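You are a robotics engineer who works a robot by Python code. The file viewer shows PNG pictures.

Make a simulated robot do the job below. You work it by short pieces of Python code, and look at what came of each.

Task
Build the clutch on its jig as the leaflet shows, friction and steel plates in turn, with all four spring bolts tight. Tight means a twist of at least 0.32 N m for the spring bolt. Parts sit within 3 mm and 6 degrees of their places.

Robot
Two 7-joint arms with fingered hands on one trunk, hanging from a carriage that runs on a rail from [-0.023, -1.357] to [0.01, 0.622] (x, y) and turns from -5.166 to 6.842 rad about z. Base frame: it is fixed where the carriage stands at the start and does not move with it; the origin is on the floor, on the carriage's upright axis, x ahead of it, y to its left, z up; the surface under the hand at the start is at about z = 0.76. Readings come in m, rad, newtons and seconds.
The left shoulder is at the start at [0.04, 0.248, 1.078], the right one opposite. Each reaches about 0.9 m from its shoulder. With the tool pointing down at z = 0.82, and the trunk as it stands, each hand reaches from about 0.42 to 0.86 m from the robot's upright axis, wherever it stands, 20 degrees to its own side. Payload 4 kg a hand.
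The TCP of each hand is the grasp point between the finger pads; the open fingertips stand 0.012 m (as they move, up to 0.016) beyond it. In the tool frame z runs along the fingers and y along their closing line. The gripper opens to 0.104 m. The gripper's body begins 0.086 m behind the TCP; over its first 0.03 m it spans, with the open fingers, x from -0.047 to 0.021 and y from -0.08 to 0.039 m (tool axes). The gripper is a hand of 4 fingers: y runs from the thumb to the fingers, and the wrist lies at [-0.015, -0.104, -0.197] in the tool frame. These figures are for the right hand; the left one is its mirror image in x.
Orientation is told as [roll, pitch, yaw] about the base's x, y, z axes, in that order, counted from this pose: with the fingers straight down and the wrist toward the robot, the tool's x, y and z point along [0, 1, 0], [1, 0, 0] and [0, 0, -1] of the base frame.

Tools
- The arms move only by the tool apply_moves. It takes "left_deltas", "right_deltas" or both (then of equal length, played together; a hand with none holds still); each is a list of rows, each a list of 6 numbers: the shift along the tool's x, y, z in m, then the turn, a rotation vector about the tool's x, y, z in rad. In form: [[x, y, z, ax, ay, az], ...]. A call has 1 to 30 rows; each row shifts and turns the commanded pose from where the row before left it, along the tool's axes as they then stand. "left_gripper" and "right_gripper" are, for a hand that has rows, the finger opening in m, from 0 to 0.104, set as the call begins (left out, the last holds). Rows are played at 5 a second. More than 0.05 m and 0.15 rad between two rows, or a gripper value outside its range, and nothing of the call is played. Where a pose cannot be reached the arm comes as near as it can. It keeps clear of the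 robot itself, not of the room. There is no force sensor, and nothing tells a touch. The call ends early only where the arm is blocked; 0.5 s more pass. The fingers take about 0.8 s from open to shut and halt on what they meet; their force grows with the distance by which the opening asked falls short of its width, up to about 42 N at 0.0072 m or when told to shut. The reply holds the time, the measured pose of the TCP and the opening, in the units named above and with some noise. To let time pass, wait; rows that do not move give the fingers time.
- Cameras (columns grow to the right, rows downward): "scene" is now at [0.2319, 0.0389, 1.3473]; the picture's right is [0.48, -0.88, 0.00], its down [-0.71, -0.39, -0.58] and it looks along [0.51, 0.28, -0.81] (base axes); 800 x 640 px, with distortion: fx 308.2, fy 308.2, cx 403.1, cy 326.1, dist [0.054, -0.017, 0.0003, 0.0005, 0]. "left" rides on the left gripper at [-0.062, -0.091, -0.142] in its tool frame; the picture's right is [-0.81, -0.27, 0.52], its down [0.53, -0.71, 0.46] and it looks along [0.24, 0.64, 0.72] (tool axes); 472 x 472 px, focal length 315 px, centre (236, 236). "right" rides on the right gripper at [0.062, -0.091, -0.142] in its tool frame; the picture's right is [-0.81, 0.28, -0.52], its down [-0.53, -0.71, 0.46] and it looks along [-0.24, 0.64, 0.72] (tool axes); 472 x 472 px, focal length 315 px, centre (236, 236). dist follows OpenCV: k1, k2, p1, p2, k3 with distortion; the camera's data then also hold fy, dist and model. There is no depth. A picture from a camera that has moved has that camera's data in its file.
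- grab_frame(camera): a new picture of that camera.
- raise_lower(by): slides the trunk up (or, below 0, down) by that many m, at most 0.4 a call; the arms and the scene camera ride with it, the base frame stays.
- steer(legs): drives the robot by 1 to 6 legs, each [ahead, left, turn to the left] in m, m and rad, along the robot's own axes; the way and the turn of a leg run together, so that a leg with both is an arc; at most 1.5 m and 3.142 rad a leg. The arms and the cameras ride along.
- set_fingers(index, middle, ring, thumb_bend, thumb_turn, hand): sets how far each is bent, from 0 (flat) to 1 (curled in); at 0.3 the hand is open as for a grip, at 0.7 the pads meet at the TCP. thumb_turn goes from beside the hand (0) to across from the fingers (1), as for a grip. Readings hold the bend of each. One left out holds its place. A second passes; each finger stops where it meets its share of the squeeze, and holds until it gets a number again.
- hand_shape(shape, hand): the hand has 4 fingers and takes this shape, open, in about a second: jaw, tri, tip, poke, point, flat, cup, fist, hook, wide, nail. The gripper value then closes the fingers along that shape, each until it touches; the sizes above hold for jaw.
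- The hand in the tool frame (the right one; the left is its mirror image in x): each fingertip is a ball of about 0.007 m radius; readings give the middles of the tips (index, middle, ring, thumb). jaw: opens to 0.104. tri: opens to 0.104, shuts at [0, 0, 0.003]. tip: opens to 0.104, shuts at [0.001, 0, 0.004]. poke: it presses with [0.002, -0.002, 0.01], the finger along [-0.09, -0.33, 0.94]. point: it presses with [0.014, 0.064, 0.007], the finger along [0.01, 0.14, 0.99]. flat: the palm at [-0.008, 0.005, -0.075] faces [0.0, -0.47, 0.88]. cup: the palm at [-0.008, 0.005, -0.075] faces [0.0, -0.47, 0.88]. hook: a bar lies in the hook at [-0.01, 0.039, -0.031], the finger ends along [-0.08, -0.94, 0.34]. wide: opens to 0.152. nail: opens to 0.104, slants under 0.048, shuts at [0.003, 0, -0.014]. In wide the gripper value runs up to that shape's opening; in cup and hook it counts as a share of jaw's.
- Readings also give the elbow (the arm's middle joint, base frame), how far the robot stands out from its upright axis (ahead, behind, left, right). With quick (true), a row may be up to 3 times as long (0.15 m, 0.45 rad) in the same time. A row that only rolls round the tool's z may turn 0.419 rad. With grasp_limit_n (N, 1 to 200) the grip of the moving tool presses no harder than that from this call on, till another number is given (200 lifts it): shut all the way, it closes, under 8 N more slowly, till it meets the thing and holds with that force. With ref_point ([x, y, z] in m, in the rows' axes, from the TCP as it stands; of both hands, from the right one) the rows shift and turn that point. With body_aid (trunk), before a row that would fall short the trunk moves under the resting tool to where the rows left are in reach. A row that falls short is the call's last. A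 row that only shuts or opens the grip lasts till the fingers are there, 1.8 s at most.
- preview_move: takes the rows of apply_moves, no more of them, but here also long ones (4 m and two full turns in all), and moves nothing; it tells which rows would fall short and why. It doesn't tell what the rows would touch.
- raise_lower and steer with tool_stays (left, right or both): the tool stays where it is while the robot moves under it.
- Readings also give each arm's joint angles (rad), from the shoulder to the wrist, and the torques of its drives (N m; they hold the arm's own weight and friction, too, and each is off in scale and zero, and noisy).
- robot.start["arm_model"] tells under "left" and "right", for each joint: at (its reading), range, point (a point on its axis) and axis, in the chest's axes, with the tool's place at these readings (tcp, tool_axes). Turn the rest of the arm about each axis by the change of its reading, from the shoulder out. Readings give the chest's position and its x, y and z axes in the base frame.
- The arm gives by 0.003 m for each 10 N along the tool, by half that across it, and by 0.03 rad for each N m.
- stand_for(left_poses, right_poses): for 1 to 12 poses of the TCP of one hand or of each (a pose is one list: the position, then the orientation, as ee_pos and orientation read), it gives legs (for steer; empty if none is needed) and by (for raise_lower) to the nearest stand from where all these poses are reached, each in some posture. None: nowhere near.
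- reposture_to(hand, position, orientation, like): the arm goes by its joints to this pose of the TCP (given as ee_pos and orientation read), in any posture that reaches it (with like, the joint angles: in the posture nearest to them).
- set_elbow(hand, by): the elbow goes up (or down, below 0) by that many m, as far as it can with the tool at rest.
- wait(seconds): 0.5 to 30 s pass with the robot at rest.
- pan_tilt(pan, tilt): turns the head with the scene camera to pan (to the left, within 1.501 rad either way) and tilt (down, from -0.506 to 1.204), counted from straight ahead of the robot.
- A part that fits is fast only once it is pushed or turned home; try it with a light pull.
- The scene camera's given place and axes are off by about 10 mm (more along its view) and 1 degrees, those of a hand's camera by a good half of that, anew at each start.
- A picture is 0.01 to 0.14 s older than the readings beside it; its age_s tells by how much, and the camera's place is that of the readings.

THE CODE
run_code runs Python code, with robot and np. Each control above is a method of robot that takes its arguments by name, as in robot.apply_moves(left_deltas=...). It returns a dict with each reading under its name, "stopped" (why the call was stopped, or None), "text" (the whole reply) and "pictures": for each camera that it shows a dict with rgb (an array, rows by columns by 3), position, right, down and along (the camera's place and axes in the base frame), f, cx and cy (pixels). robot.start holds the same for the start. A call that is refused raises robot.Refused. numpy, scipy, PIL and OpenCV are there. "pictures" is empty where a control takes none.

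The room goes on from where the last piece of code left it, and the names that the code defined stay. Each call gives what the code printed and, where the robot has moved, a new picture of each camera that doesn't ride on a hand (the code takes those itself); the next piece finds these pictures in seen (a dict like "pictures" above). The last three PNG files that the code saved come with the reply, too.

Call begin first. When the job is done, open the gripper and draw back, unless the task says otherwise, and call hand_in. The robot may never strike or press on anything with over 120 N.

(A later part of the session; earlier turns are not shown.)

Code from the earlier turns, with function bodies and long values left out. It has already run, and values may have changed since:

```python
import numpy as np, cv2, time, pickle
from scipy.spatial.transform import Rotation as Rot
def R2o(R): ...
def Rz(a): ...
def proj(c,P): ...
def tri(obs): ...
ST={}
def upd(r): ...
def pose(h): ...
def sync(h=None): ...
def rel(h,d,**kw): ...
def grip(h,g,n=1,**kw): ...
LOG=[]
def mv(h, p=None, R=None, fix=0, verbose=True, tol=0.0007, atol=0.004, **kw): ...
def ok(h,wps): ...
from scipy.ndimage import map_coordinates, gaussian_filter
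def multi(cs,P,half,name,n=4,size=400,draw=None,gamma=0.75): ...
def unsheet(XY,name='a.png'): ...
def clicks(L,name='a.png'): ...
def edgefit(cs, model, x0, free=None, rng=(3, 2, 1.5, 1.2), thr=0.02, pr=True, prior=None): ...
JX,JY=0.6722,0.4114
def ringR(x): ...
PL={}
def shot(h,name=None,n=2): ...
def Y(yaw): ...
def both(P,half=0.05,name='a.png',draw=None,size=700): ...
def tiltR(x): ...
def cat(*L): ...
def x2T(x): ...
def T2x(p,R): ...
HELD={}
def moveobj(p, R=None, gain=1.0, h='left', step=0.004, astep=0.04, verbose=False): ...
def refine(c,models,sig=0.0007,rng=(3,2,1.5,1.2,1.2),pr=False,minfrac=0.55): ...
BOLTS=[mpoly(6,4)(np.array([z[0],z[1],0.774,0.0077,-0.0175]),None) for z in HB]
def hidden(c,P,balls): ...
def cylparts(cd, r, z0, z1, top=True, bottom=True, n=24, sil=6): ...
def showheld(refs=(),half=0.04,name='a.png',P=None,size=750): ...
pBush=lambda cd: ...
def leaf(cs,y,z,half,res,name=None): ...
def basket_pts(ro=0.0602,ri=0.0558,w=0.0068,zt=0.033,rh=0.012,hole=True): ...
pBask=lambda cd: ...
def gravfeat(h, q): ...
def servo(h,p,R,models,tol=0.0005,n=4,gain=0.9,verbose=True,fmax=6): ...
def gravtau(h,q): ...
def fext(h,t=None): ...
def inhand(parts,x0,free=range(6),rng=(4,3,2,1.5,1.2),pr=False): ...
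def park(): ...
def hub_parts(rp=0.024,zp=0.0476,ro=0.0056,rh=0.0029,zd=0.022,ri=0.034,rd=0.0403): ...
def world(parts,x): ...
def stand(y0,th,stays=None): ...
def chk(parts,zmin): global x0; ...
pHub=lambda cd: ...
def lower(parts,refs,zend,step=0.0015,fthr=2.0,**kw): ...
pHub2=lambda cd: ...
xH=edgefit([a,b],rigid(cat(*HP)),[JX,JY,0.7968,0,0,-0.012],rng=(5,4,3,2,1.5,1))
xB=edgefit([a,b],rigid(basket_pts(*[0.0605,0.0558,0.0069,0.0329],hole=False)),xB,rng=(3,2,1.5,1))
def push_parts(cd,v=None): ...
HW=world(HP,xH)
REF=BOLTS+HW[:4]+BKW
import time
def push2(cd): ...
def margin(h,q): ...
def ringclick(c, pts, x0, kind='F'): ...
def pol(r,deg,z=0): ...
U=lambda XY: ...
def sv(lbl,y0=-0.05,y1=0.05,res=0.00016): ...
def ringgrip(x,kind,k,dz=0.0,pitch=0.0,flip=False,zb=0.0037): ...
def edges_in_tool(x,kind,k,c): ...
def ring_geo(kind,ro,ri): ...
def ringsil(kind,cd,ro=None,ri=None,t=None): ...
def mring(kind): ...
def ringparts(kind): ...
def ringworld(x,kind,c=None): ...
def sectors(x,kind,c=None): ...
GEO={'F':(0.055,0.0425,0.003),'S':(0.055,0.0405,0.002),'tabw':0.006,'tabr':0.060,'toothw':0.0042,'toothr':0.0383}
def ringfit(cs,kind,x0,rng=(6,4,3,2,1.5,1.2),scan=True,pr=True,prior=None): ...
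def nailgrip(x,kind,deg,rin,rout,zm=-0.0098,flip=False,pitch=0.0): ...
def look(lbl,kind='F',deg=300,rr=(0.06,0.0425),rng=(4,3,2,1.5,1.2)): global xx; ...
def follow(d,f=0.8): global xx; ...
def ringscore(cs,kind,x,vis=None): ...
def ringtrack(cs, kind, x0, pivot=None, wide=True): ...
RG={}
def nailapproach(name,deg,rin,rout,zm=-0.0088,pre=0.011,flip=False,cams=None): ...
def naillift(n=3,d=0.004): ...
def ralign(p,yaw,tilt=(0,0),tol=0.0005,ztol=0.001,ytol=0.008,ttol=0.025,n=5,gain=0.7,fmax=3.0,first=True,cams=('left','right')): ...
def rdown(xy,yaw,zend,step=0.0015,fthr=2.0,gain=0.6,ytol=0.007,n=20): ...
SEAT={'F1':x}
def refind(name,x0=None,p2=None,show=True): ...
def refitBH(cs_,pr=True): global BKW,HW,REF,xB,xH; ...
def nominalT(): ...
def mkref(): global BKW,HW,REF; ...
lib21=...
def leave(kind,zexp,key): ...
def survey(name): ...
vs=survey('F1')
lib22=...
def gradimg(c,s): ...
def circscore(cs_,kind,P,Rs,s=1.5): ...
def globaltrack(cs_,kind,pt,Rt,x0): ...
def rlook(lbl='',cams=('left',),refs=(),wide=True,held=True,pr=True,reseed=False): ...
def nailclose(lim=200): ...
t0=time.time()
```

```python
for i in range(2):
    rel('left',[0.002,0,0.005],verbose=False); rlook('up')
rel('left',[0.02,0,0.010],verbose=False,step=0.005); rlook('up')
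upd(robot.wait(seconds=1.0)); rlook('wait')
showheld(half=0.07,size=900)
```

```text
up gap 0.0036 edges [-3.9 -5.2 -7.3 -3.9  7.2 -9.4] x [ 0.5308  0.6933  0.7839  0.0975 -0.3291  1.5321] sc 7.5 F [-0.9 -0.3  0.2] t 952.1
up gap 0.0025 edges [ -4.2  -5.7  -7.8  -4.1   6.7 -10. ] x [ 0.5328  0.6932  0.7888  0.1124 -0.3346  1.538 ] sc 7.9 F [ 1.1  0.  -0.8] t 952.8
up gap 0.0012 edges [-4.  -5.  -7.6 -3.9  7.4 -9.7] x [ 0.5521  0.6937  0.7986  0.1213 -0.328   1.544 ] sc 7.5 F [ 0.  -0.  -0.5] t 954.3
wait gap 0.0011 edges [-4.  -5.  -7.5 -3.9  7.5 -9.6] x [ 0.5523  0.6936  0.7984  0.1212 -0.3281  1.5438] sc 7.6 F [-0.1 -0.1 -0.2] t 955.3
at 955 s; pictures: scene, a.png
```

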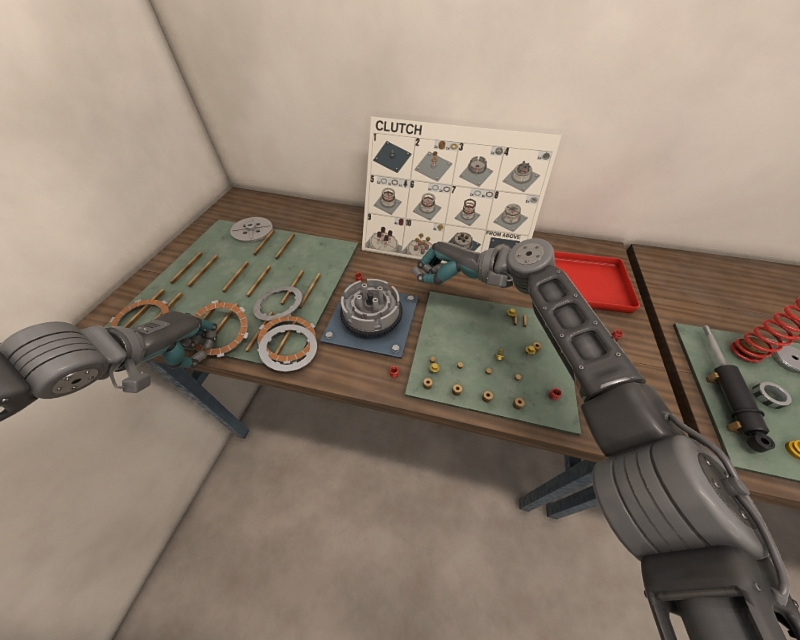

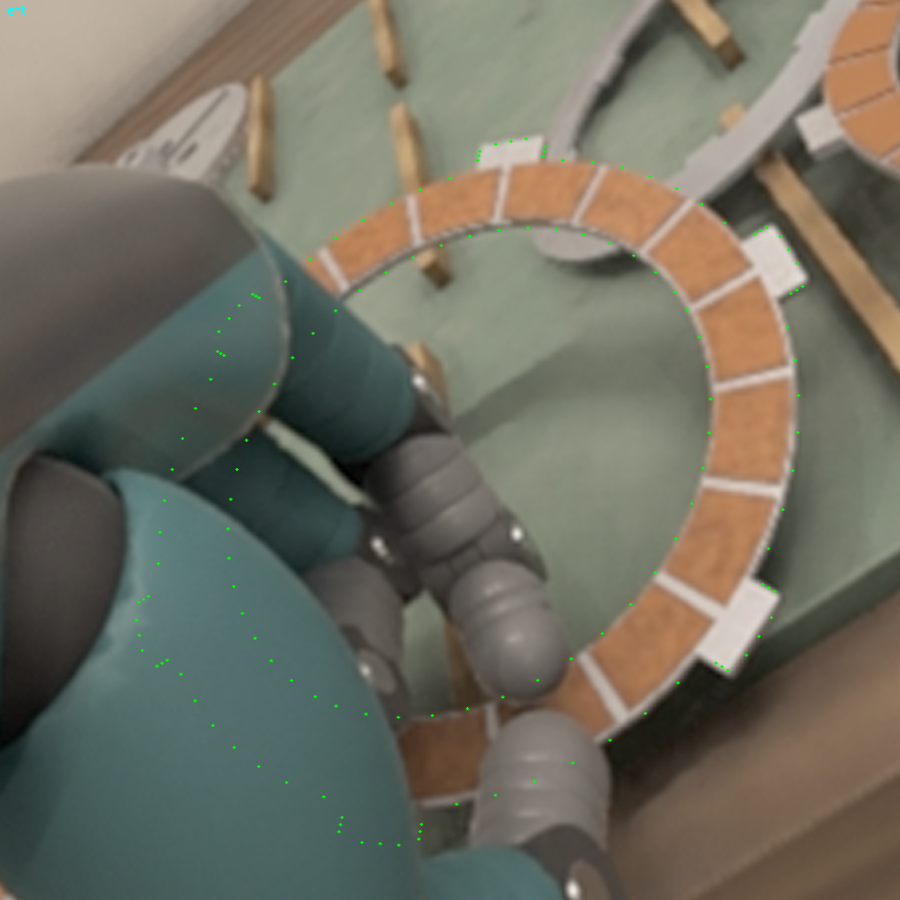

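```python
lib23='''
def lost(): return abs(RG['E'][:,2]+8).max()>4.5
def laydown(name,xy=(0.719,0.729),yaw=None):
    x=HELD['x']; yaw=x[5] if yaw is None else yaw
    rel('left',[0,0,max(0.002,0.825-x[2])],step=0.01,verbose=False); rlook('up')
    moveobj([*xy,0.815],Rz(yaw),step=0.015); rlook('over')
    for z in (0.792,0.783,0.7795):
        moveobj([*xy,z],Rz(yaw),step=0.006); x=rlook('dn')
        if fext('left')[2]>2.5: break
    RG['shut']=False; x=x.copy(); x[2:5]=[0.7778,0,0]
    return refind(name,x)
'''
open('lib23.py','w').write(lib23);exec(lib23)
vs=laydown('F1')
x=nailapproach('F1',90,0.0425,0.0551,cams=vs,zm=-0.0088)
showheld(half=0.07,size=900)
```

```text
up gap 0.0011 edges [-3.8 -5.1 -7.9 -3.6  7.3 -9.9] x [ 0.5524  0.6932  0.8232  0.1232 -0.3271  1.5398] sc 7.0 F [ 1.2 -0.1 -1.3] t 956.2
over gap 0.0004 edges [-3.7 -4.7 -7.1 -3.4  7.8 -9. ] x [0.7198 0.7293 0.8156 0.0199 0.0093 1.5561] sc 7.0 F [-0.4 -0.1 -0.1] t 958.8
dn gap 0.0004 edges [-3.5 -4.5 -6.8 -3.3  7.9 -8.8] x [ 0.7188  0.7285  0.7919 -0.0113  0.0011  1.539 ] sc 7.5 F [-0.5  0.1 -0.2] t 960.0
dn gap 0.0004 edges [-3.5 -4.5 -6.8 -3.3  8.  -8.8] x [ 0.7188  0.7307  0.7835 -0.0017 -0.0029  1.5482] sc 8.0 F [-0.4  0.1 -0.3] t 960.9
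dn gap 0.0 edges [-3.5 -4.5 -6.9 -3.3  7.9 -8.8] x [0.7188 0.7278 0.7789 0.0039 0.0029 1.5379] sc 8.0 F [-0.  -0.1 -0.4] t 961.4
fit [0.718  0.7281 0.7787 0.0023 0.0018 1.5377] n 240 med 0.41
fit [0.7181 0.728  0.7786 0.002  0.0007 1.5387] n 469 med 0.39
[0.6699 0.7317 0.769 ] [ 0.002   0.0008 -0.032 ]
  servo err mm [0.7 0.  8.6] mrad [-1.  4.  3.] F [-0.2  0.1 -0.2]
  servo err mm [-0.3 -0.   4.3] mrad [-1.  3.  2.] F [-0.3  0.   0.2]
  servo err mm [-0.2 -0.9  2.1] mrad [-1.  3.  3.] F [-1.  -0.1  0.9]
  servo err mm [-0.   0.1 -0.5] mrad [-2.  3.  3.] F [-0.6 -0.   0.5]
open gap 0.0236 edges [-2.6 -7.  -9.3 -2.6  5.6 -9.3] x [ 0.7174  0.7281  0.7779 -0.0032  0.003   1.5459] sc 8.3 F [-0.6 -0.   0.5] t 971.0
at 971 s; pictures: scene, b.png, a.png
```

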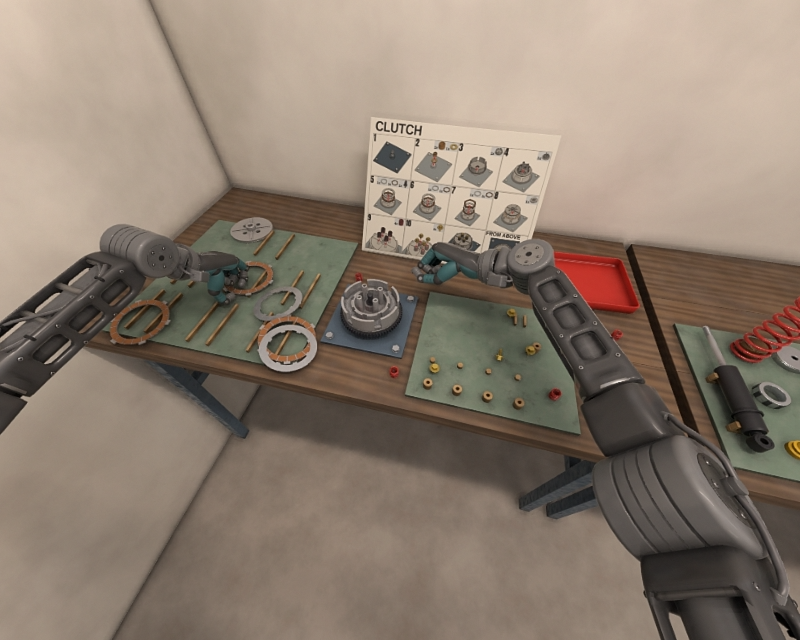

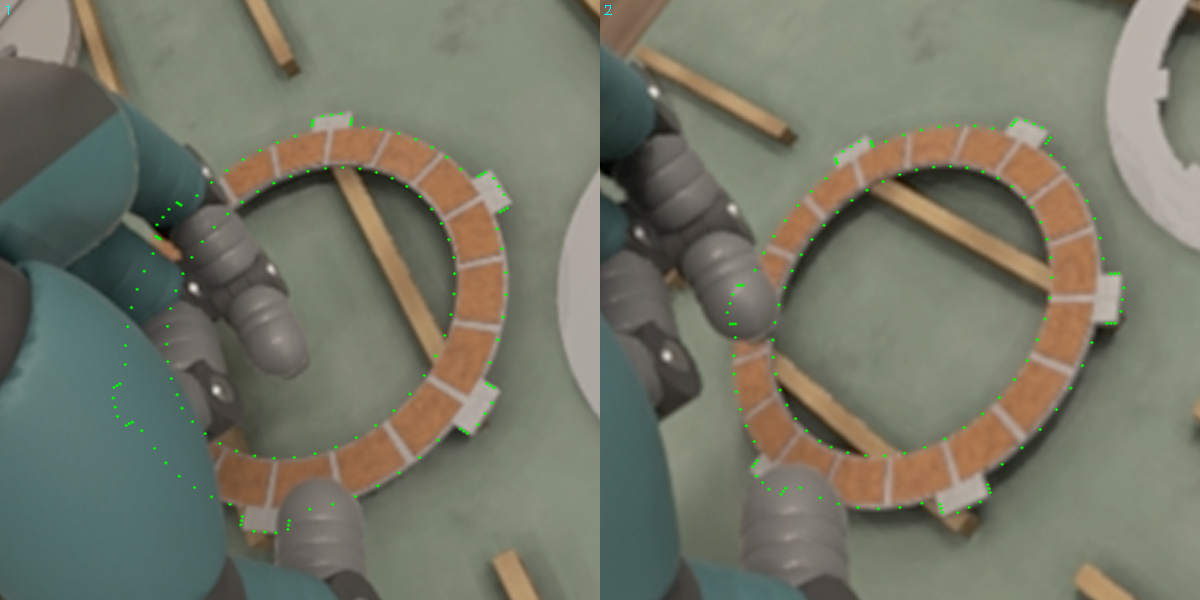

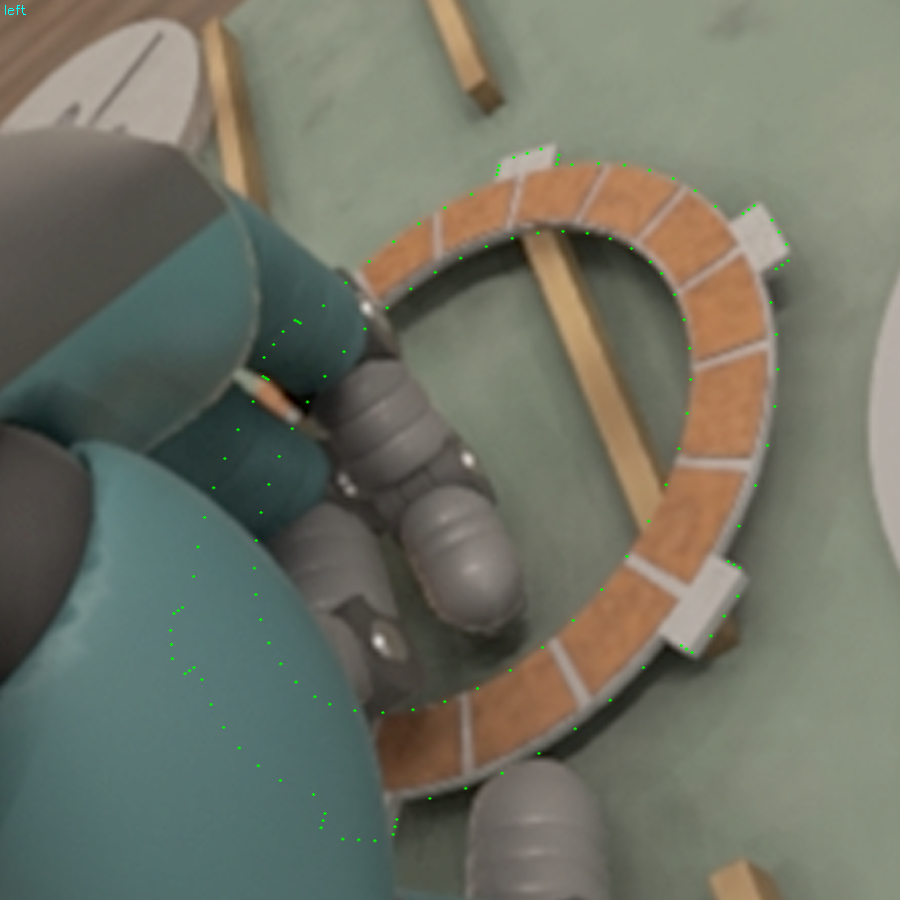

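```python
rel('left',[0,0,0.0005],verbose=False); RG['shut']=False; rlook('open',held=False,wide=False)
x=nailclose()
def inhandrot():
    pn,Rn=nominalT(); return np.round(Rot.from_matrix(HELD['T'][1]@Rn.T).as_rotvec(),3)
if not lost():
    for i in range(3):
        rel('left',[0,0,0.005],verbose=False); rlook('up')
    upd(robot.wait(seconds=1.0)); rlook('wait'); print(inhandrot())
showheld(half=0.07,size=900)
```

```text
open gap 0.0236 edges [-2.4 -6.8 -8.1 -2.4  5.8 -8.1] x [ 0.7175  0.7285  0.7787 -0.0053  0.0015  1.5437] sc 8.3 F [ 0.6  0.  -0.6] t 971.5
0.0151 gap 0.0142 edges [-2.5 -6.8 -7.9 -2.5  5.8 -8. ] x [ 0.7175  0.7285  0.7787 -0.0037 -0.0003  1.5432] sc 8.1 F [ 0.1 -0.1  0.2] t 973.2
0.0101 gap 0.0093 edges [-2.4 -6.9 -7.8 -2.4  5.7 -7.8] x [ 0.7176  0.7285  0.7786 -0.0021 -0.0002  1.5418] sc 7.7 F [0.  0.  0.4] t 974.2
0.0061 gap 0.008 edges [-2.1 -6.2 -7.5 -2.3  6.4 -7.6] x [ 0.7182  0.7279  0.7784 -0.0042 -0.0032  1.5254] sc 7.8 F [ 0.   0.1 -0.1] t 975.1
0.0021 gap 0.0066 edges [-2.2 -6.5 -7.4 -2.1  6.1 -7.5] x [ 0.7179  0.7288  0.7785 -0.005  -0.0009  1.5457] sc 7.9 F [0.2 0.1 0.4] t 976.0
0.0000 gap 0.0072 edges [-2.4 -6.6 -7.6 -2.6  6.  -7.6] x [ 0.7178  0.7276  0.7786 -0.0021 -0.0034  1.5244] sc 7.8 F [0.  0.2 0.6] t 976.5
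shut* gap 0.0056 edges [-2.7 -6.3 -7.7 -2.7  6.3 -7.8] x [ 0.7181  0.7285  0.7788 -0.0061 -0.0018  1.5443] sc 7.9 F [-0.  -0.1  0.5] t 977.4
up gap 0.0059 edges [-2.6 -5.9 -7.3 -2.7  6.7 -7.2] x [ 0.7191  0.7255  0.782  -0.0486  0.0125  1.524 ] sc 7.8 F [ 0.4  0.  -0.6] t 978.1
up gap 0.0052 edges [-2.6 -5.4 -7.2 -2.1  7.2 -6.5] x [ 0.72    0.7286  0.783  -0.0475  0.061   1.5729] sc 8.0 F [ 0.3 -0.  -0.6] t 978.7
up gap 0.0052 edges [-2.6 -5.3 -6.9 -2.6  7.2 -6.2] x [ 0.7188  0.7279  0.7901 -0.071   0.0612  1.5269] sc 6.9 F [ 0.1  0.2 -0.1] t 979.4
wait* gap 0.0052 edges [-3.  -5.7 -7.3 -2.8  6.9 -6.6] x [ 0.7184  0.7285  0.7903 -0.092   0.0565  1.5505] sc 7.4 F [ 0.2 -0.  -0.4] t 980.4
[ 0.05  -0.094 -0.018]
at 980 s; pictures: scene, a.png
```

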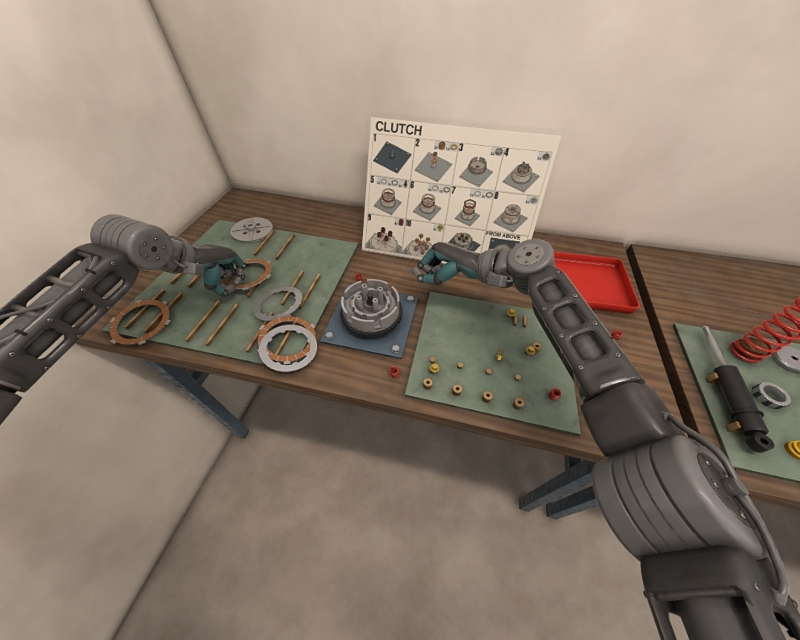

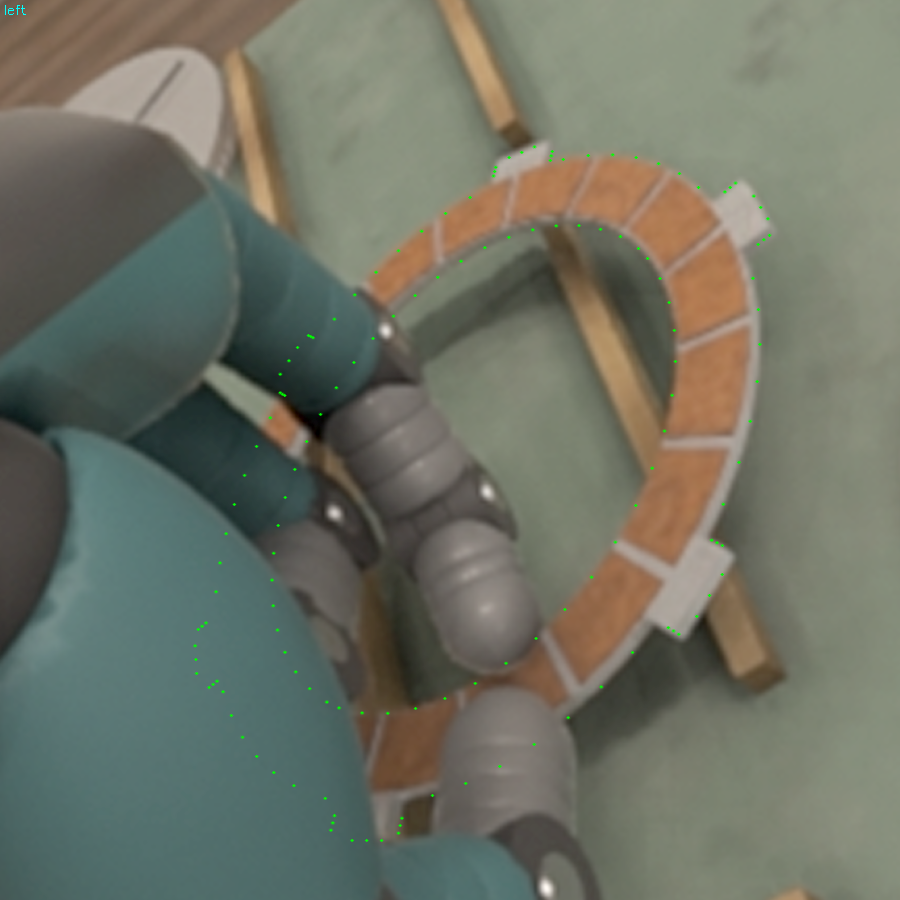

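```python
lib24='''
def ralign(p,yaw,tilt=(0,0),tol=0.0005,ztol=0.001,ytol=0.008,ttol=0.025,n=5,gain=0.7,fmax=3.0,first=True,cams=('left','right')):
    p=np.array(p,float)
    for i in range(n+1):
        x=rlook('al',cams=cams,refs=REF) if (i or first) else HELD['x']
        F=fext('left')
        if F[2]>fmax or np.linalg.norm(F[:2])>fmax*1.3: raise RuntimeError('contact %s'%F)
        if lost(): raise RuntimeError('plate lost')
        e=p-x[:3]; ye=yaw-x[5]; te=np.array(tilt)-x[3:5]
        if np.linalg.norm(e[:2])<tol and abs(e[2])<ztol and abs(ye)<ytol and np.linalg.norm(te)<ttol: return True
        if i==n: return False
        y=x.copy()
        if abs(ye)>ytol*0.7: y[5]=yaw
        if np.linalg.norm(te)>ttol*0.8: y[3:5]=tilt
        q=p.copy()
        if abs(e[2])<ztol*0.7: q[2]=x[2]
        moveobj(q,tiltR(y),gain if np.linalg.norm(e)<0.002 else 1.0,step=0.005)
def target():
    k=RG['kind']; x=xB if k=='F' else xH
    return np.array(x[:2]),x[5]+np.pi-np.radians(RG['deg'])-(np.pi/2 if k=='F' else 0)
def carry():
    xy,yaw=target(); x=HELD['x']
    rel('left',[0,0,0.875-x[2]],step=0.012,verbose=False); rlook('up')
    if lost(): raise RuntimeError('plate lost')
    moveobj([xy[0],xy[1]+0.005,0.872],tiltR([0,0,0,0,0.03,yaw]),step=0.02); rlook('over',cams=('left','right'),refs=REF,reseed=True)
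    ralign([*xy,0.857],yaw,tilt=(0,0.05),tol=0.002,ztol=0.004,ytol=0.02,n=2,first=False)
    ralign([*xy,0.840],yaw,tilt=(0,0.05),tol=0.001,ztol=0.002,ytol=0.012,n=3,first=False)
    r=rdown(xy,yaw,0.8278); print(r,inhandrot()); return r
def centre(n=4,tol=0.0004):
    xy,yaw=target()
    for i in range(n):
        x=HELD['x']; e=xy-x[:2]
        if np.linalg.norm(e)<tol and abs(x[5]-yaw)<0.01: return True
        y=x.copy()
        if abs(x[5]-yaw)>0.008: y[5]=yaw
        moveobj([*(x[:2]+0.7*e),x[2]+(0.0005 if fext('left')[2]>1.5 else 0)],tiltR(y)); rlook('c',cams=('left','right'),refs=REF)
    x=HELD['x']; return np.linalg.norm(xy-x[:2])<1.6*tol and abs(x[5]-yaw)<0.012
'''
open('lib24.py','w').write(lib24);exec(lib24)
print(target())
carry(); print(centre())
showheld(REF,half=0.075,P=[JX,JY,0.83],size=950)
```

```text
(array([0.6728, 0.4115]), np.float64(1.5600628578652422))
up gap 0.0052 edges [-3.  -6.1 -7.7 -2.7  6.4 -7. ] x [ 0.719   0.7282  0.8749 -0.0964  0.0591  1.5549] sc 6.7 F [ 0.4 -0.1 -0.3] t 982.3
over* gap 0.0004 edges [-2.9 -5.6 -7.1 -5.5  6.7 -7.7] x [ 0.6715  0.401   0.8746 -0.1419 -0.0153  1.3195] sc 8.6 F [-0.2  0.2  0.1] t 985.9
al* gap 0.0004 edges [-27.  -10.1  -7.2 -25.3   2.   -3.9] x [0.6666 0.4113 0.839  0.3192 0.4053 1.9118] sc 7.3 F [-0.3 -0.   0.3] t 988.0
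al* gap 0.0004 edges [-6.5 -6.7 -8.8 -8.1  5.8 -8.8] x [ 0.6752  0.4206  0.8731 -0.3649 -0.1594  1.3017] sc 11.1 F [-0.1  0.1  0.3] t 994.1
al* gap 0.0004 edges [-16.2  -9.8  -7.6 -17.2   2.7  -7. ] x [0.6711 0.4042 0.8354 0.2133 0.0933 1.6082] sc 7.8 F [ 0.6  0.1 -0.6] t 999.9
al* gap 0.0004 edges [ 16.1   5.4 -12.8   8.1  14.4  -9.2] x [0.6725 0.4113 0.8325 0.2543 0.1463 0.8973] sc 8.0 F [-1.1 -1.9  1.8] t 1004.2
Traceback (most recent call last):
  File "code156", line 41, in <module>
    carry(); print(centre())
    ~~~~~^^
RuntimeError: plate lost
at 1005 s; pictures: scene
```

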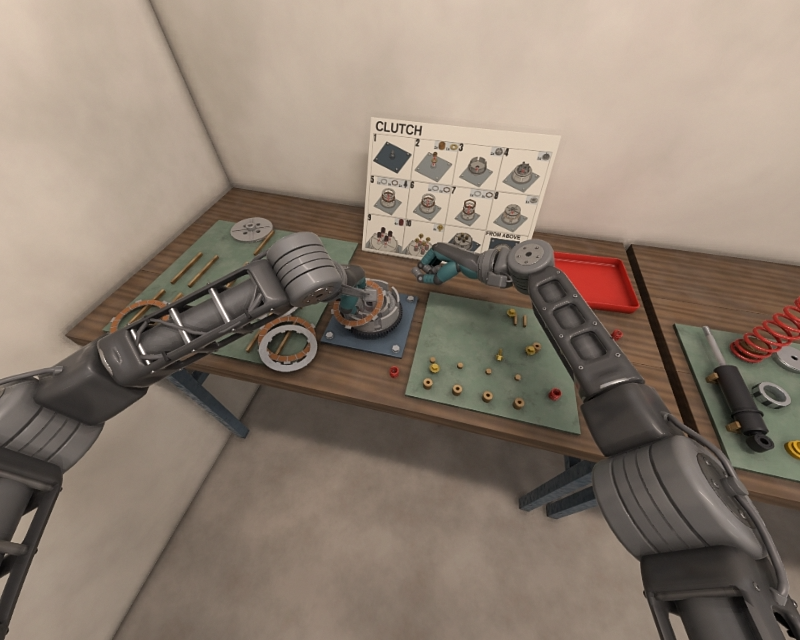

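```python
print(pose('left')[0],R2o(pose('left')[1]),fext('left'))
for L in LOG[-8:]: print(L['time_s'],L['left_ee_pos'],L['left_orientation'],L['left_finger_gap'])
a,b=both([0.655,0.415,0.83],half=0.10,size=950)
```

```text
[0.627  0.4274 0.833 ] [-0.026  0.     0.07 ] [-1.1297 -1.9368  1.7993]
978.7 [0.6708, 0.731, 0.7779] [-0.001, 0.003, -0.038] 0.0052
979.4 [0.6699, 0.7324, 0.786] [-0.001, 0.003, -0.038] 0.0052
982.3 [0.6706, 0.7317, 0.8699] [-0.001, 0.003, -0.038] 0.0052
985.9 [0.6245, 0.4179, 0.8656] [0.101, -0.025, -0.032] 0.0004
988.0 [0.6217, 0.42, 0.8528] [0.248, 0.046, 0.2] 0.0004
994.1 [0.6327, 0.4358, 0.8514] [-0.157, -0.228, -0.094] 0.0004
999.9 [0.6237, 0.4207, 0.8358] [0.195, 0.024, 0.122] 0.0004
1004.2 [0.627, 0.4274, 0.833] [-0.026, 0.0, 0.07] 0.0004
at 1007 s; pictures: a.png
```

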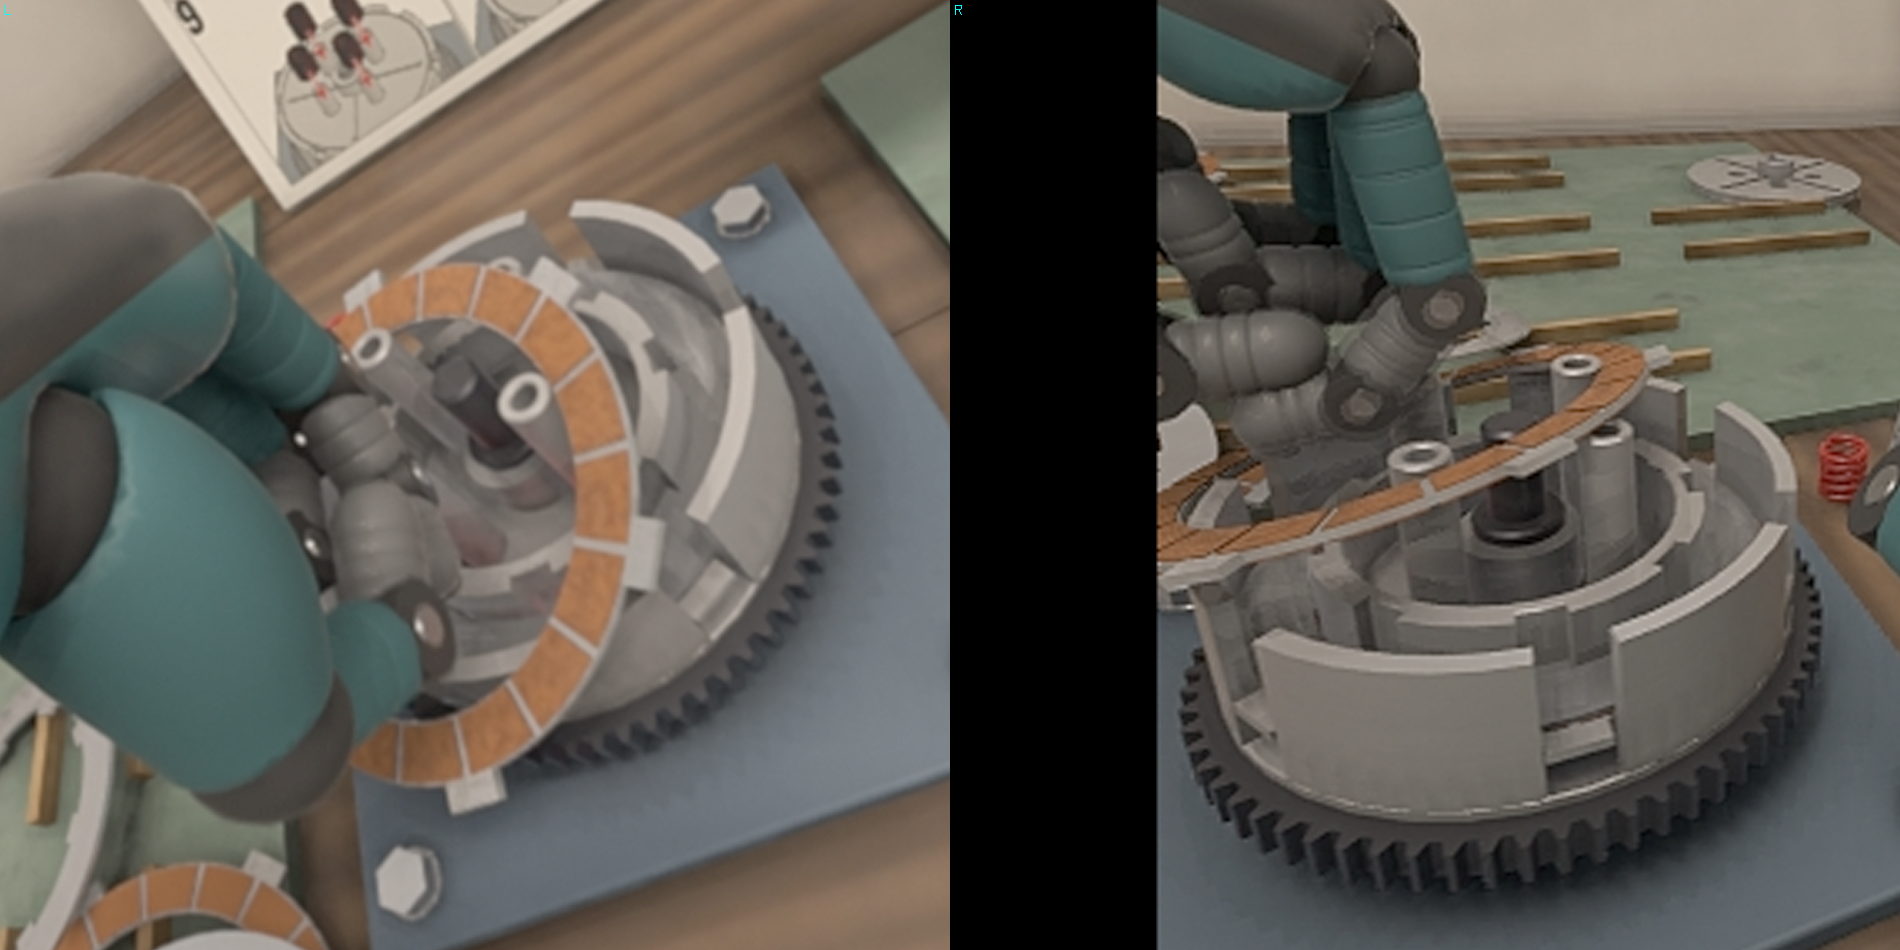

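```python
sync('left'); rel('left',[-0.001,-0.001,0.004],step=0.002,verbose=False); print(fext('left'))
rel('left',[0,0,0.04],step=0.008,verbose=False); print(fext('left'))
mv('left',[0.60,0.42,0.89],Y(0.1),verbose=False)
a,b=[refine(shot(k),BOLTS) for k in('left','right')]
mv('left',[0.62,0.46,0.89],Y(-0.6),verbose=False); a2=refine(shot('left'),BOLTS)
multi([('L',a),('R',b),('L2',a2)],[0.655,0.415,0.83],0.085,'a.png',n=3,size=660)
```

```text
[ 0.071   0.1059 -0.2464]
[ 0.2185  0.1503 -0.2848]
at 1016 s; pictures: scene, a.png
```

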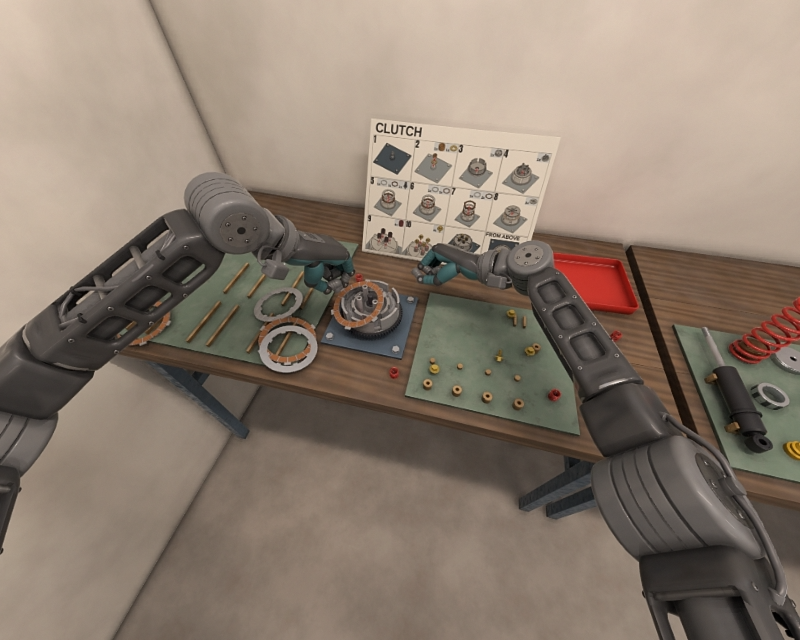

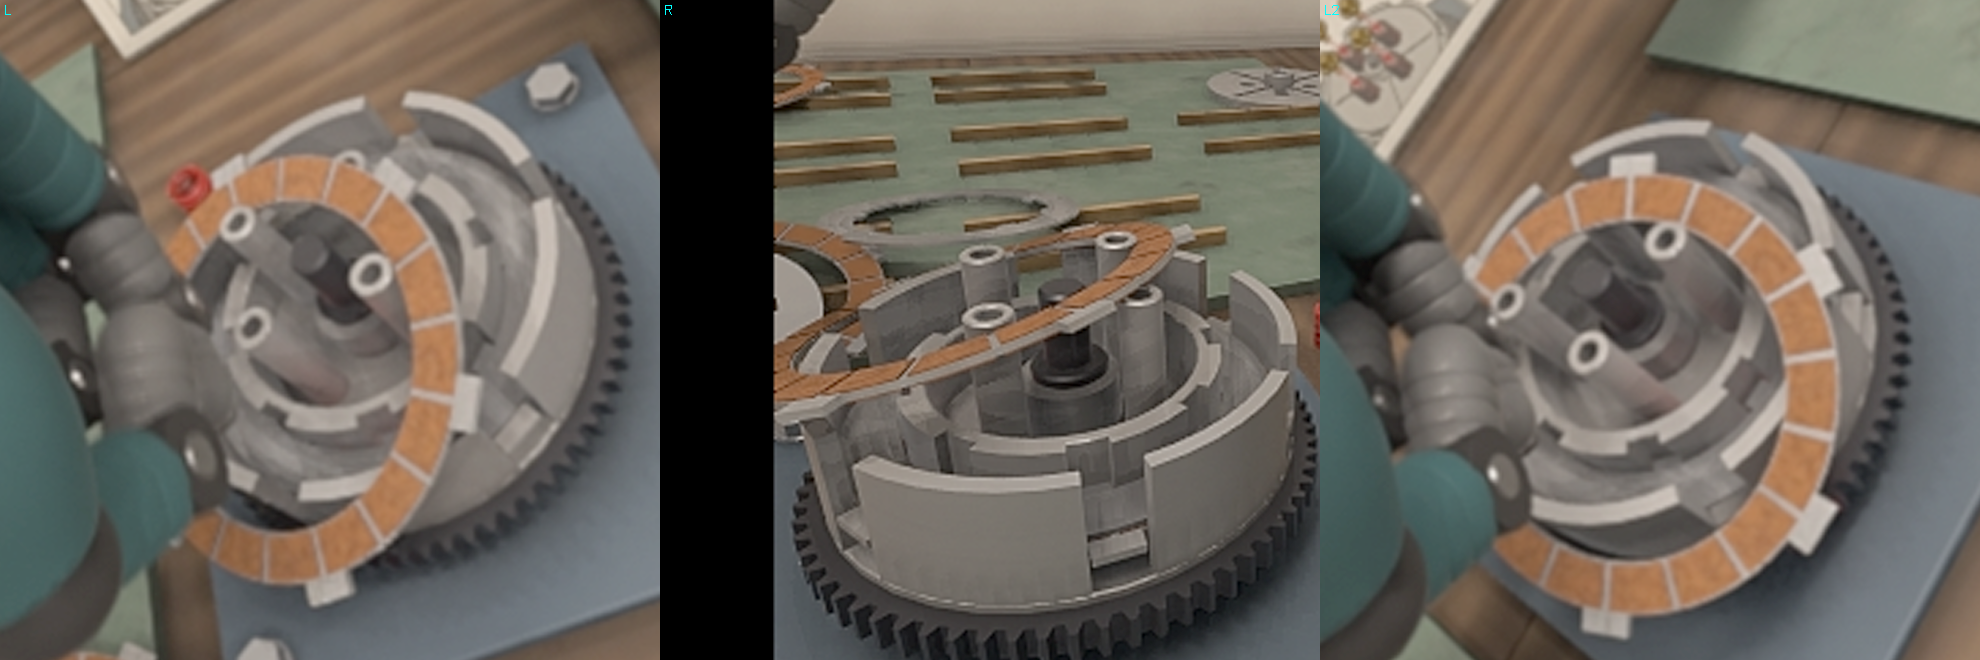

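```python
T1=clicks([(397,177),(1185,235),(1633,163)]); T2=clicks([(465,402),(1087,316),(1818,266)]); T3=clicks([(330,588),(802,409),(1812,525)])
def poseFrom(pts,loc):
    pts=np.array(pts);loc=np.array(loc); Q,_=Rot.align_vectors(pts-pts.mean(0),loc-loc.mean(0)); R=Q.as_matrix(); return T2x(pts.mean(0)-R@loc.mean(0),R)
x0=poseFrom([T1,T2,T3],[pol(0.0575,-120),pol(0.0575,-180),pol(0.0575,-240)]); print(x0)
PL['F1']=ringfit([a,b,a2],'F',x0,scan=False,rng=(4,3,2))
refitBH([a,b,a2]); mkref()
multi([('L',a),('R',b),('L2',a2)],[0.655,0.415,0.83],0.085,'a.png',n=3,size=660,draw=[ringworld(PL['F1'],'F',a)[0]]+[m[0] for m in HW[:4]])
```

```text
[0.6827 0.3808 0.8525] res 21.5
[0.6425 0.3873 0.828 ] res 51.6
[0.6054 0.4404 0.8021] res 5.8
[ 0.6614  0.4357  0.8359 -0.0628 -0.5377  1.018 ]
fit [ 0.6605  0.4346  0.836  -0.0604 -0.5506  1.03  ] n 234 med 0.72
fit [ 0.6729  0.4114  0.7924 -0.0012  0.0002  1.545 ] n 379 med 0.26
fit [ 0.6722  0.4114  0.7976  0.0008 -0.0012 -0.07  ] n 560 med 0.25
at 1016 s; pictures: a.png
```

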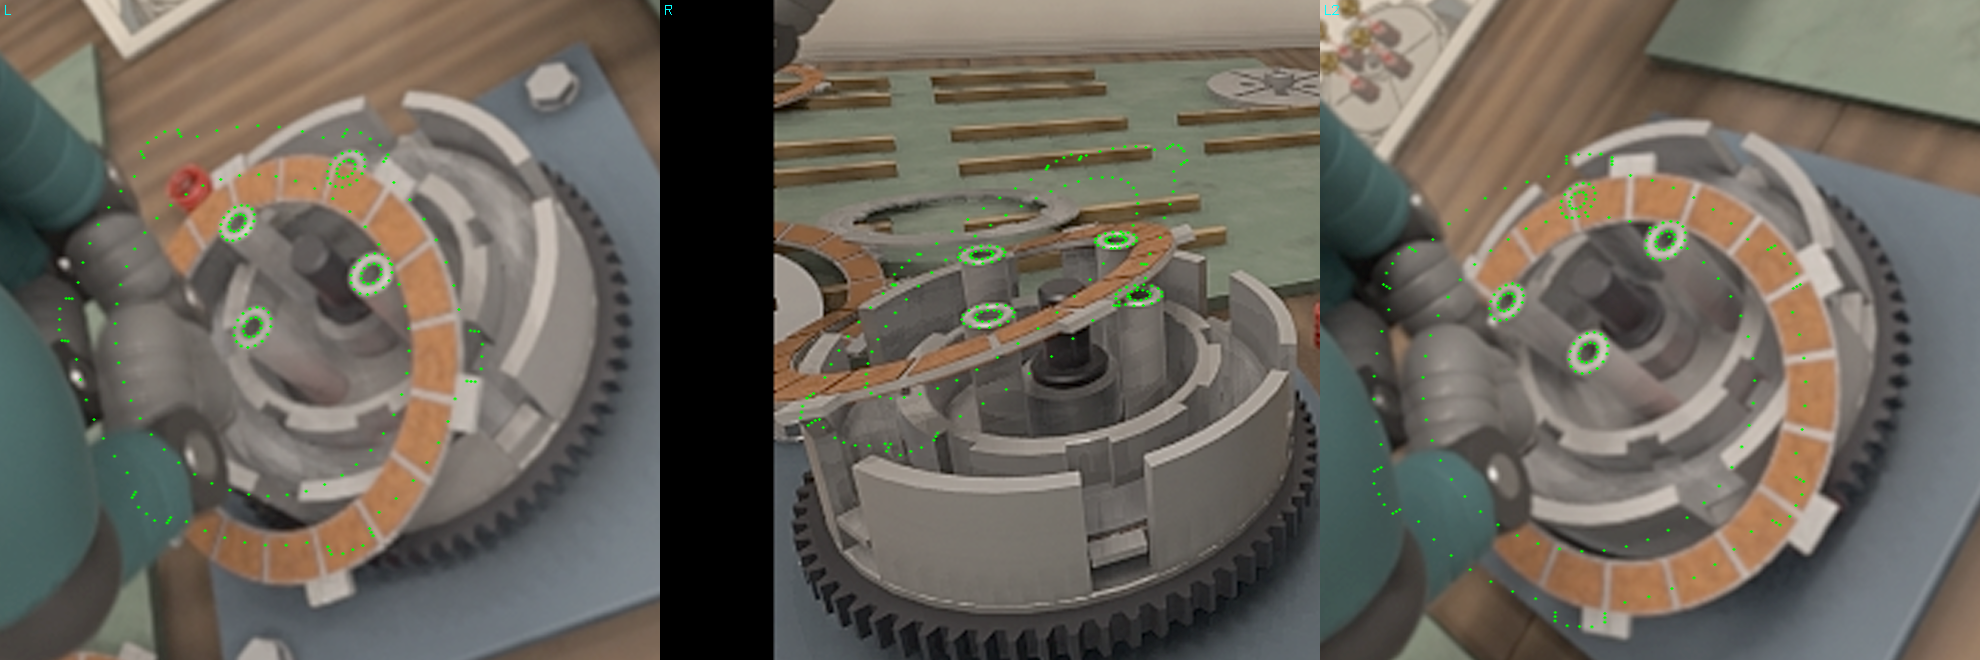

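```python
Lp=[(228,167),(397,177),(465,402),(330,588)];L2p=[(1633,163),(1818,266),(1812,525),(1607,622)];Rp=[(1185,235),(1087,316),(802,409)]
for i,p in enumerate(Lp):
    for j,q in enumerate(L2p+Rp):
        P,e=tri([unsheet(p),unsheet(q)])
        if np.abs(e).max()<3 and 0.79<P[2]<0.88: print(i,j,P,np.abs(e).max())
```

```text
0 4 [0.7098 0.4256 0.8447] 0.8
1 0 [0.6726 0.3803 0.8498] 0.1
1 5 [0.6733 0.3805 0.8488] 0.1
2 1 [0.617  0.3866 0.8372] 0.3
2 6 [0.6171 0.3867 0.8355] 0.7
3 2 [0.5979 0.4379 0.8164] 0.1
3 6 [0.6067 0.4477 0.7962] 1.4
at 1016 s; pictures: none, as the robot has not moved
```

```python
x0=poseFrom([[0.6729,0.3804,0.8493],[0.617,0.3866,0.8365],[0.5979,0.4379,0.8164],[0.7098,0.4256,0.8447]],[pol(0.0575,-120),pol(0.0575,-180),pol(0.0575,-240),pol(0.0575,-60)]); print(x0)
PL['F1']=ringfit([a,b,a2],'F',x0,scan=False,rng=(4,3,2))
x=PL['F1']
for d in range(0,360,30): print(d,np.round(x[:3]+ringR(x)@pol(0.049,d),4),end='; ')
multi([('L',a),('R',b),('L2',a2)],[0.655,0.415,0.83],0.085,'a.png',n=3,size=660,draw=[ringworld(PL['F1'],'F',a)[0]])
```

```text
[ 0.6536  0.4314  0.8306 -0.2835 -0.2066  0.9039]
fit [ 0.6529  0.4318  0.8318 -0.2516 -0.2145  0.9189] n 356 med 0.36
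0 [0.683  0.4703 0.8284]; 30 [0.6604 0.479  0.8211]; 60 [0.6357 0.4751 0.8166]; 90 [0.6157 0.4595 0.8162]; 120 [0.6056 0.4366 0.82  ]; 150 [0.6082 0.4123 0.8269]; 180 [0.6228 0.3933 0.8352]; 210 [0.6455 0.3845 0.8425]; 240 [0.6702 0.3885 0.8469]; 270 [0.6902 0.404  0.8473]; 300 [0.7003 0.427  0.8436]; 330 [0.6976 0.4513 0.8367];
at 1016 s; pictures: a.png
```

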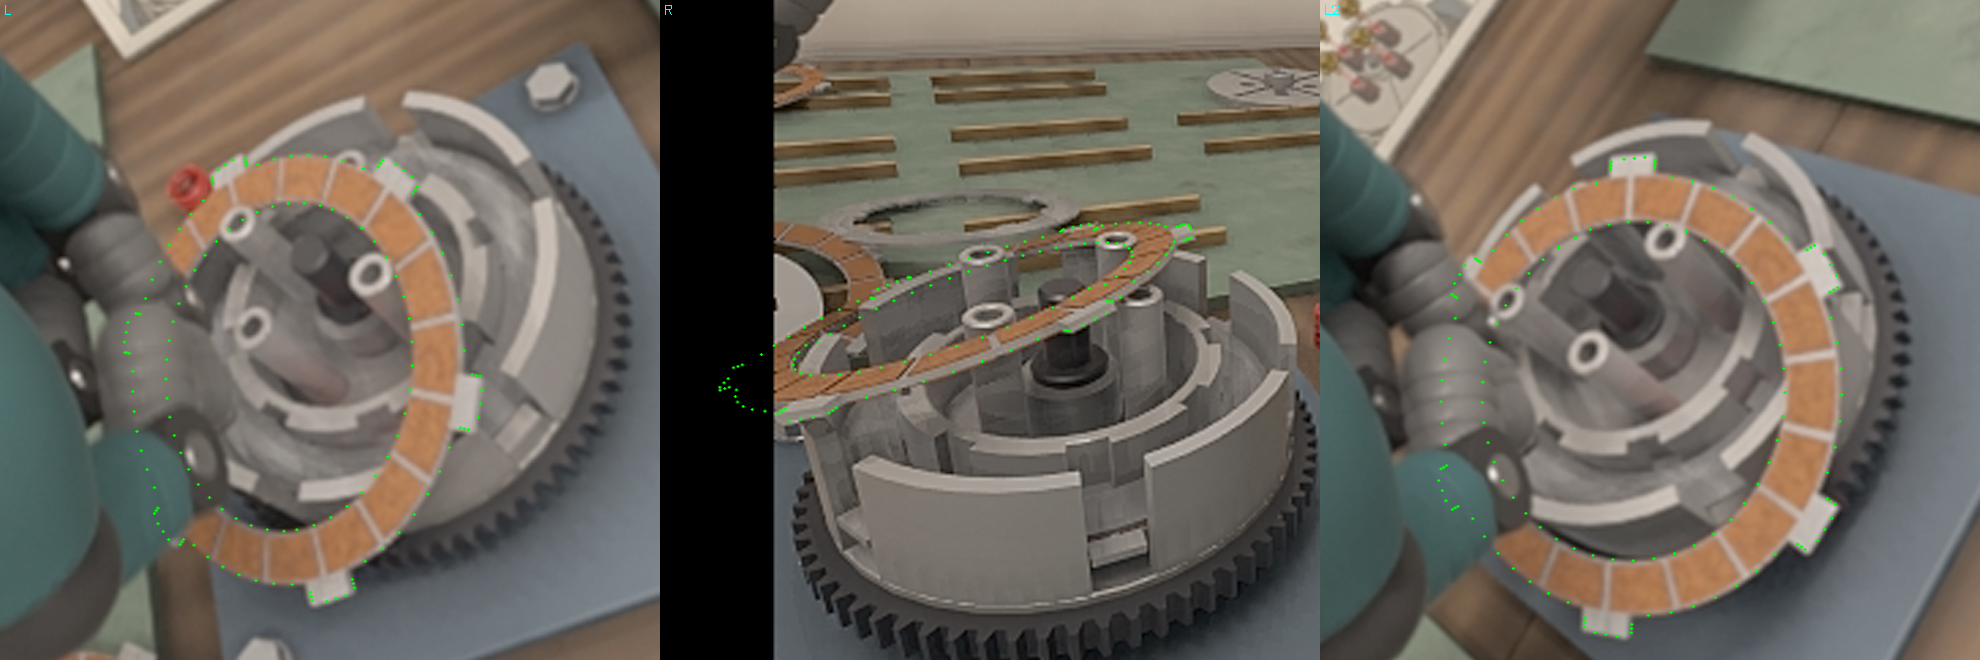

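```python
lib25='''
def nailapproach(name,deg,rin,rout,zm=-0.0098,pre=0.011,flip=False,cams=None,pitch=0.0,refs=None):
    kind=name[0]; RG.update(kind=kind,deg=deg,rr=(rout,rin),name=name,shut=False,sc1=0,sc2=0); w=rout-rin
    pg,Rg=nailgrip(PL[name],kind,deg,rin,rout,zm=zm,flip=flip,pitch=pitch)
    if not ok('left',[(pg+[0,0,0.05],Rg),(pg,Rg)]): raise RuntimeError('reach')
    mv('left',pg+[0,0,0.05],Rg,verbose=False,grip=w+pre,grasp_limit_n=5); a1=shot('left')
    mv('left',pg+[0,0,0.018],Rg,step=0.012,verbose=False); a2=shot('left')
    PL[name]=ringfit([a1,a2]+list(cams or []),kind,PL[name],scan=False,rng=(3,2),prior=[.002]*3+[.05]*3)
    pg,Rg=nailgrip(PL[name],kind,deg,rin,rout,zm=zm,flip=flip,pitch=pitch); M=sectors(PL[name],kind); RG['pg']=(pg,Rg); print(pg,R2o(Rg))
    servo('left',pg+[0,0,0.008],Rg,M,tol=0.001,n=2,gain=0.7,verbose=False,fmax=3.5)
    c=servo('left',pg,Rg,M,tol=0.0006,n=5,gain=0.6,fmax=3.5,verbose=False); print('servo err',np.round((c['tool'][0]-pg)*1000,1))
    HELD['x']=PL[name].copy(); return rlook('open',held=False,wide=False)
def tips(): return np.round(np.array(ST['left_fingertips'])[[0,3]].ravel()*1000,1)
def lost():
    t=np.array(ST['left_fingertips']); d=t[0,1]-t[3,1]; w=RG['rr'][0]-RG['rr'][1]
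    return abs(RG['E'][:,2]+8.5).max()>4.5 or abs(RG['E'][:,1].mean())>4.5 or d<w+0.002 or RG['sc%d'%len(HELD['cs'])]<5.6*len(HELD['cs'])
'''
open('lib25.py','w').write(lib25);exec(lib25)
for L in LOG[-14:]: print(L['time_s'],L['left_finger_gap'],np.round(np.array(L['left_fingertips'])[[0,3]].ravel()*1000,1))
vs=[a,b,a2]
x=nailapproach('F1',180,0.0425,0.060,cams=vs,zm=-0.0102,pitch=0.04)
print(tips()); b=shot('right')
multi([('L',HELD['cs'][0]),('R',b)],[0.64,0.41,0.84],0.06,'a.png',n=2,size=900,draw=[ringworld(x,'F')[0]])
```

```text
977.4 0.0056 [ -4.5  10.6 -13.3  -2.9 -10.5 -15.1]
978.1 0.0059 [ -4.5  10.6 -13.3  -2.9 -10.5 -15.1]
978.7 0.0052 [ -4.5  10.6 -13.3  -3.2 -10.  -15. ]
979.4 0.0052 [ -4.5  10.6 -13.3  -3.2 -10.  -15. ]
982.3 0.0052 [ -4.5  10.6 -13.3  -3.2 -10.  -15. ]
985.9 0.0004 [ -5.2   3.6 -18.4  -3.1 -10.1 -12.1]
988.0 0.0004 [ -5.1   3.  -12.8  -6.2   8.2 -26.5]
994.1 0.0004 [ -4.6   4.  -12.   -3.6   5.8 -24.7]
999.9 0.0004 [ -3.6   1.7 -12.2  -5.6   7.6 -25.1]
1004.2 0.0004 [ -3.7   3.3 -11.3  -3.7   8.1 -24.8]
1010.6 0.0004 [ -3.9   5.  -11.   -3.8   6.  -24.3]
1012.2 0.0004 [ -3.8   4.3 -12.3  -3.8   7.5 -25.2]
1013.0 0.0004 [ -4.6   2.6 -11.8  -3.6   8.3 -25. ]
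1015.6 0.0004 [ -4.4   3.8 -11.   -4.    7.6 -24.7]
fit [ 0.6529  0.4318  0.8319 -0.2541 -0.2152  0.918 ] n 559 med 0.37
[0.6225 0.3908 0.8244] [-0.3252  0.032   0.9193]
servo err [0.2 0.2 0.5]
open gap 0.0296 edges [ -2.2  -9.8 -10.5  -2.1   7.6  -9.8] x [ 0.6528  0.4318  0.832  -0.2558 -0.2137  0.9205] sc 7.2 F [0.1 0.3 0.2] t 1026.5
[ -1.9  21.1 -14.3  -1.1 -21.7 -14.7]
at 1027 s; pictures: scene, a.png
```

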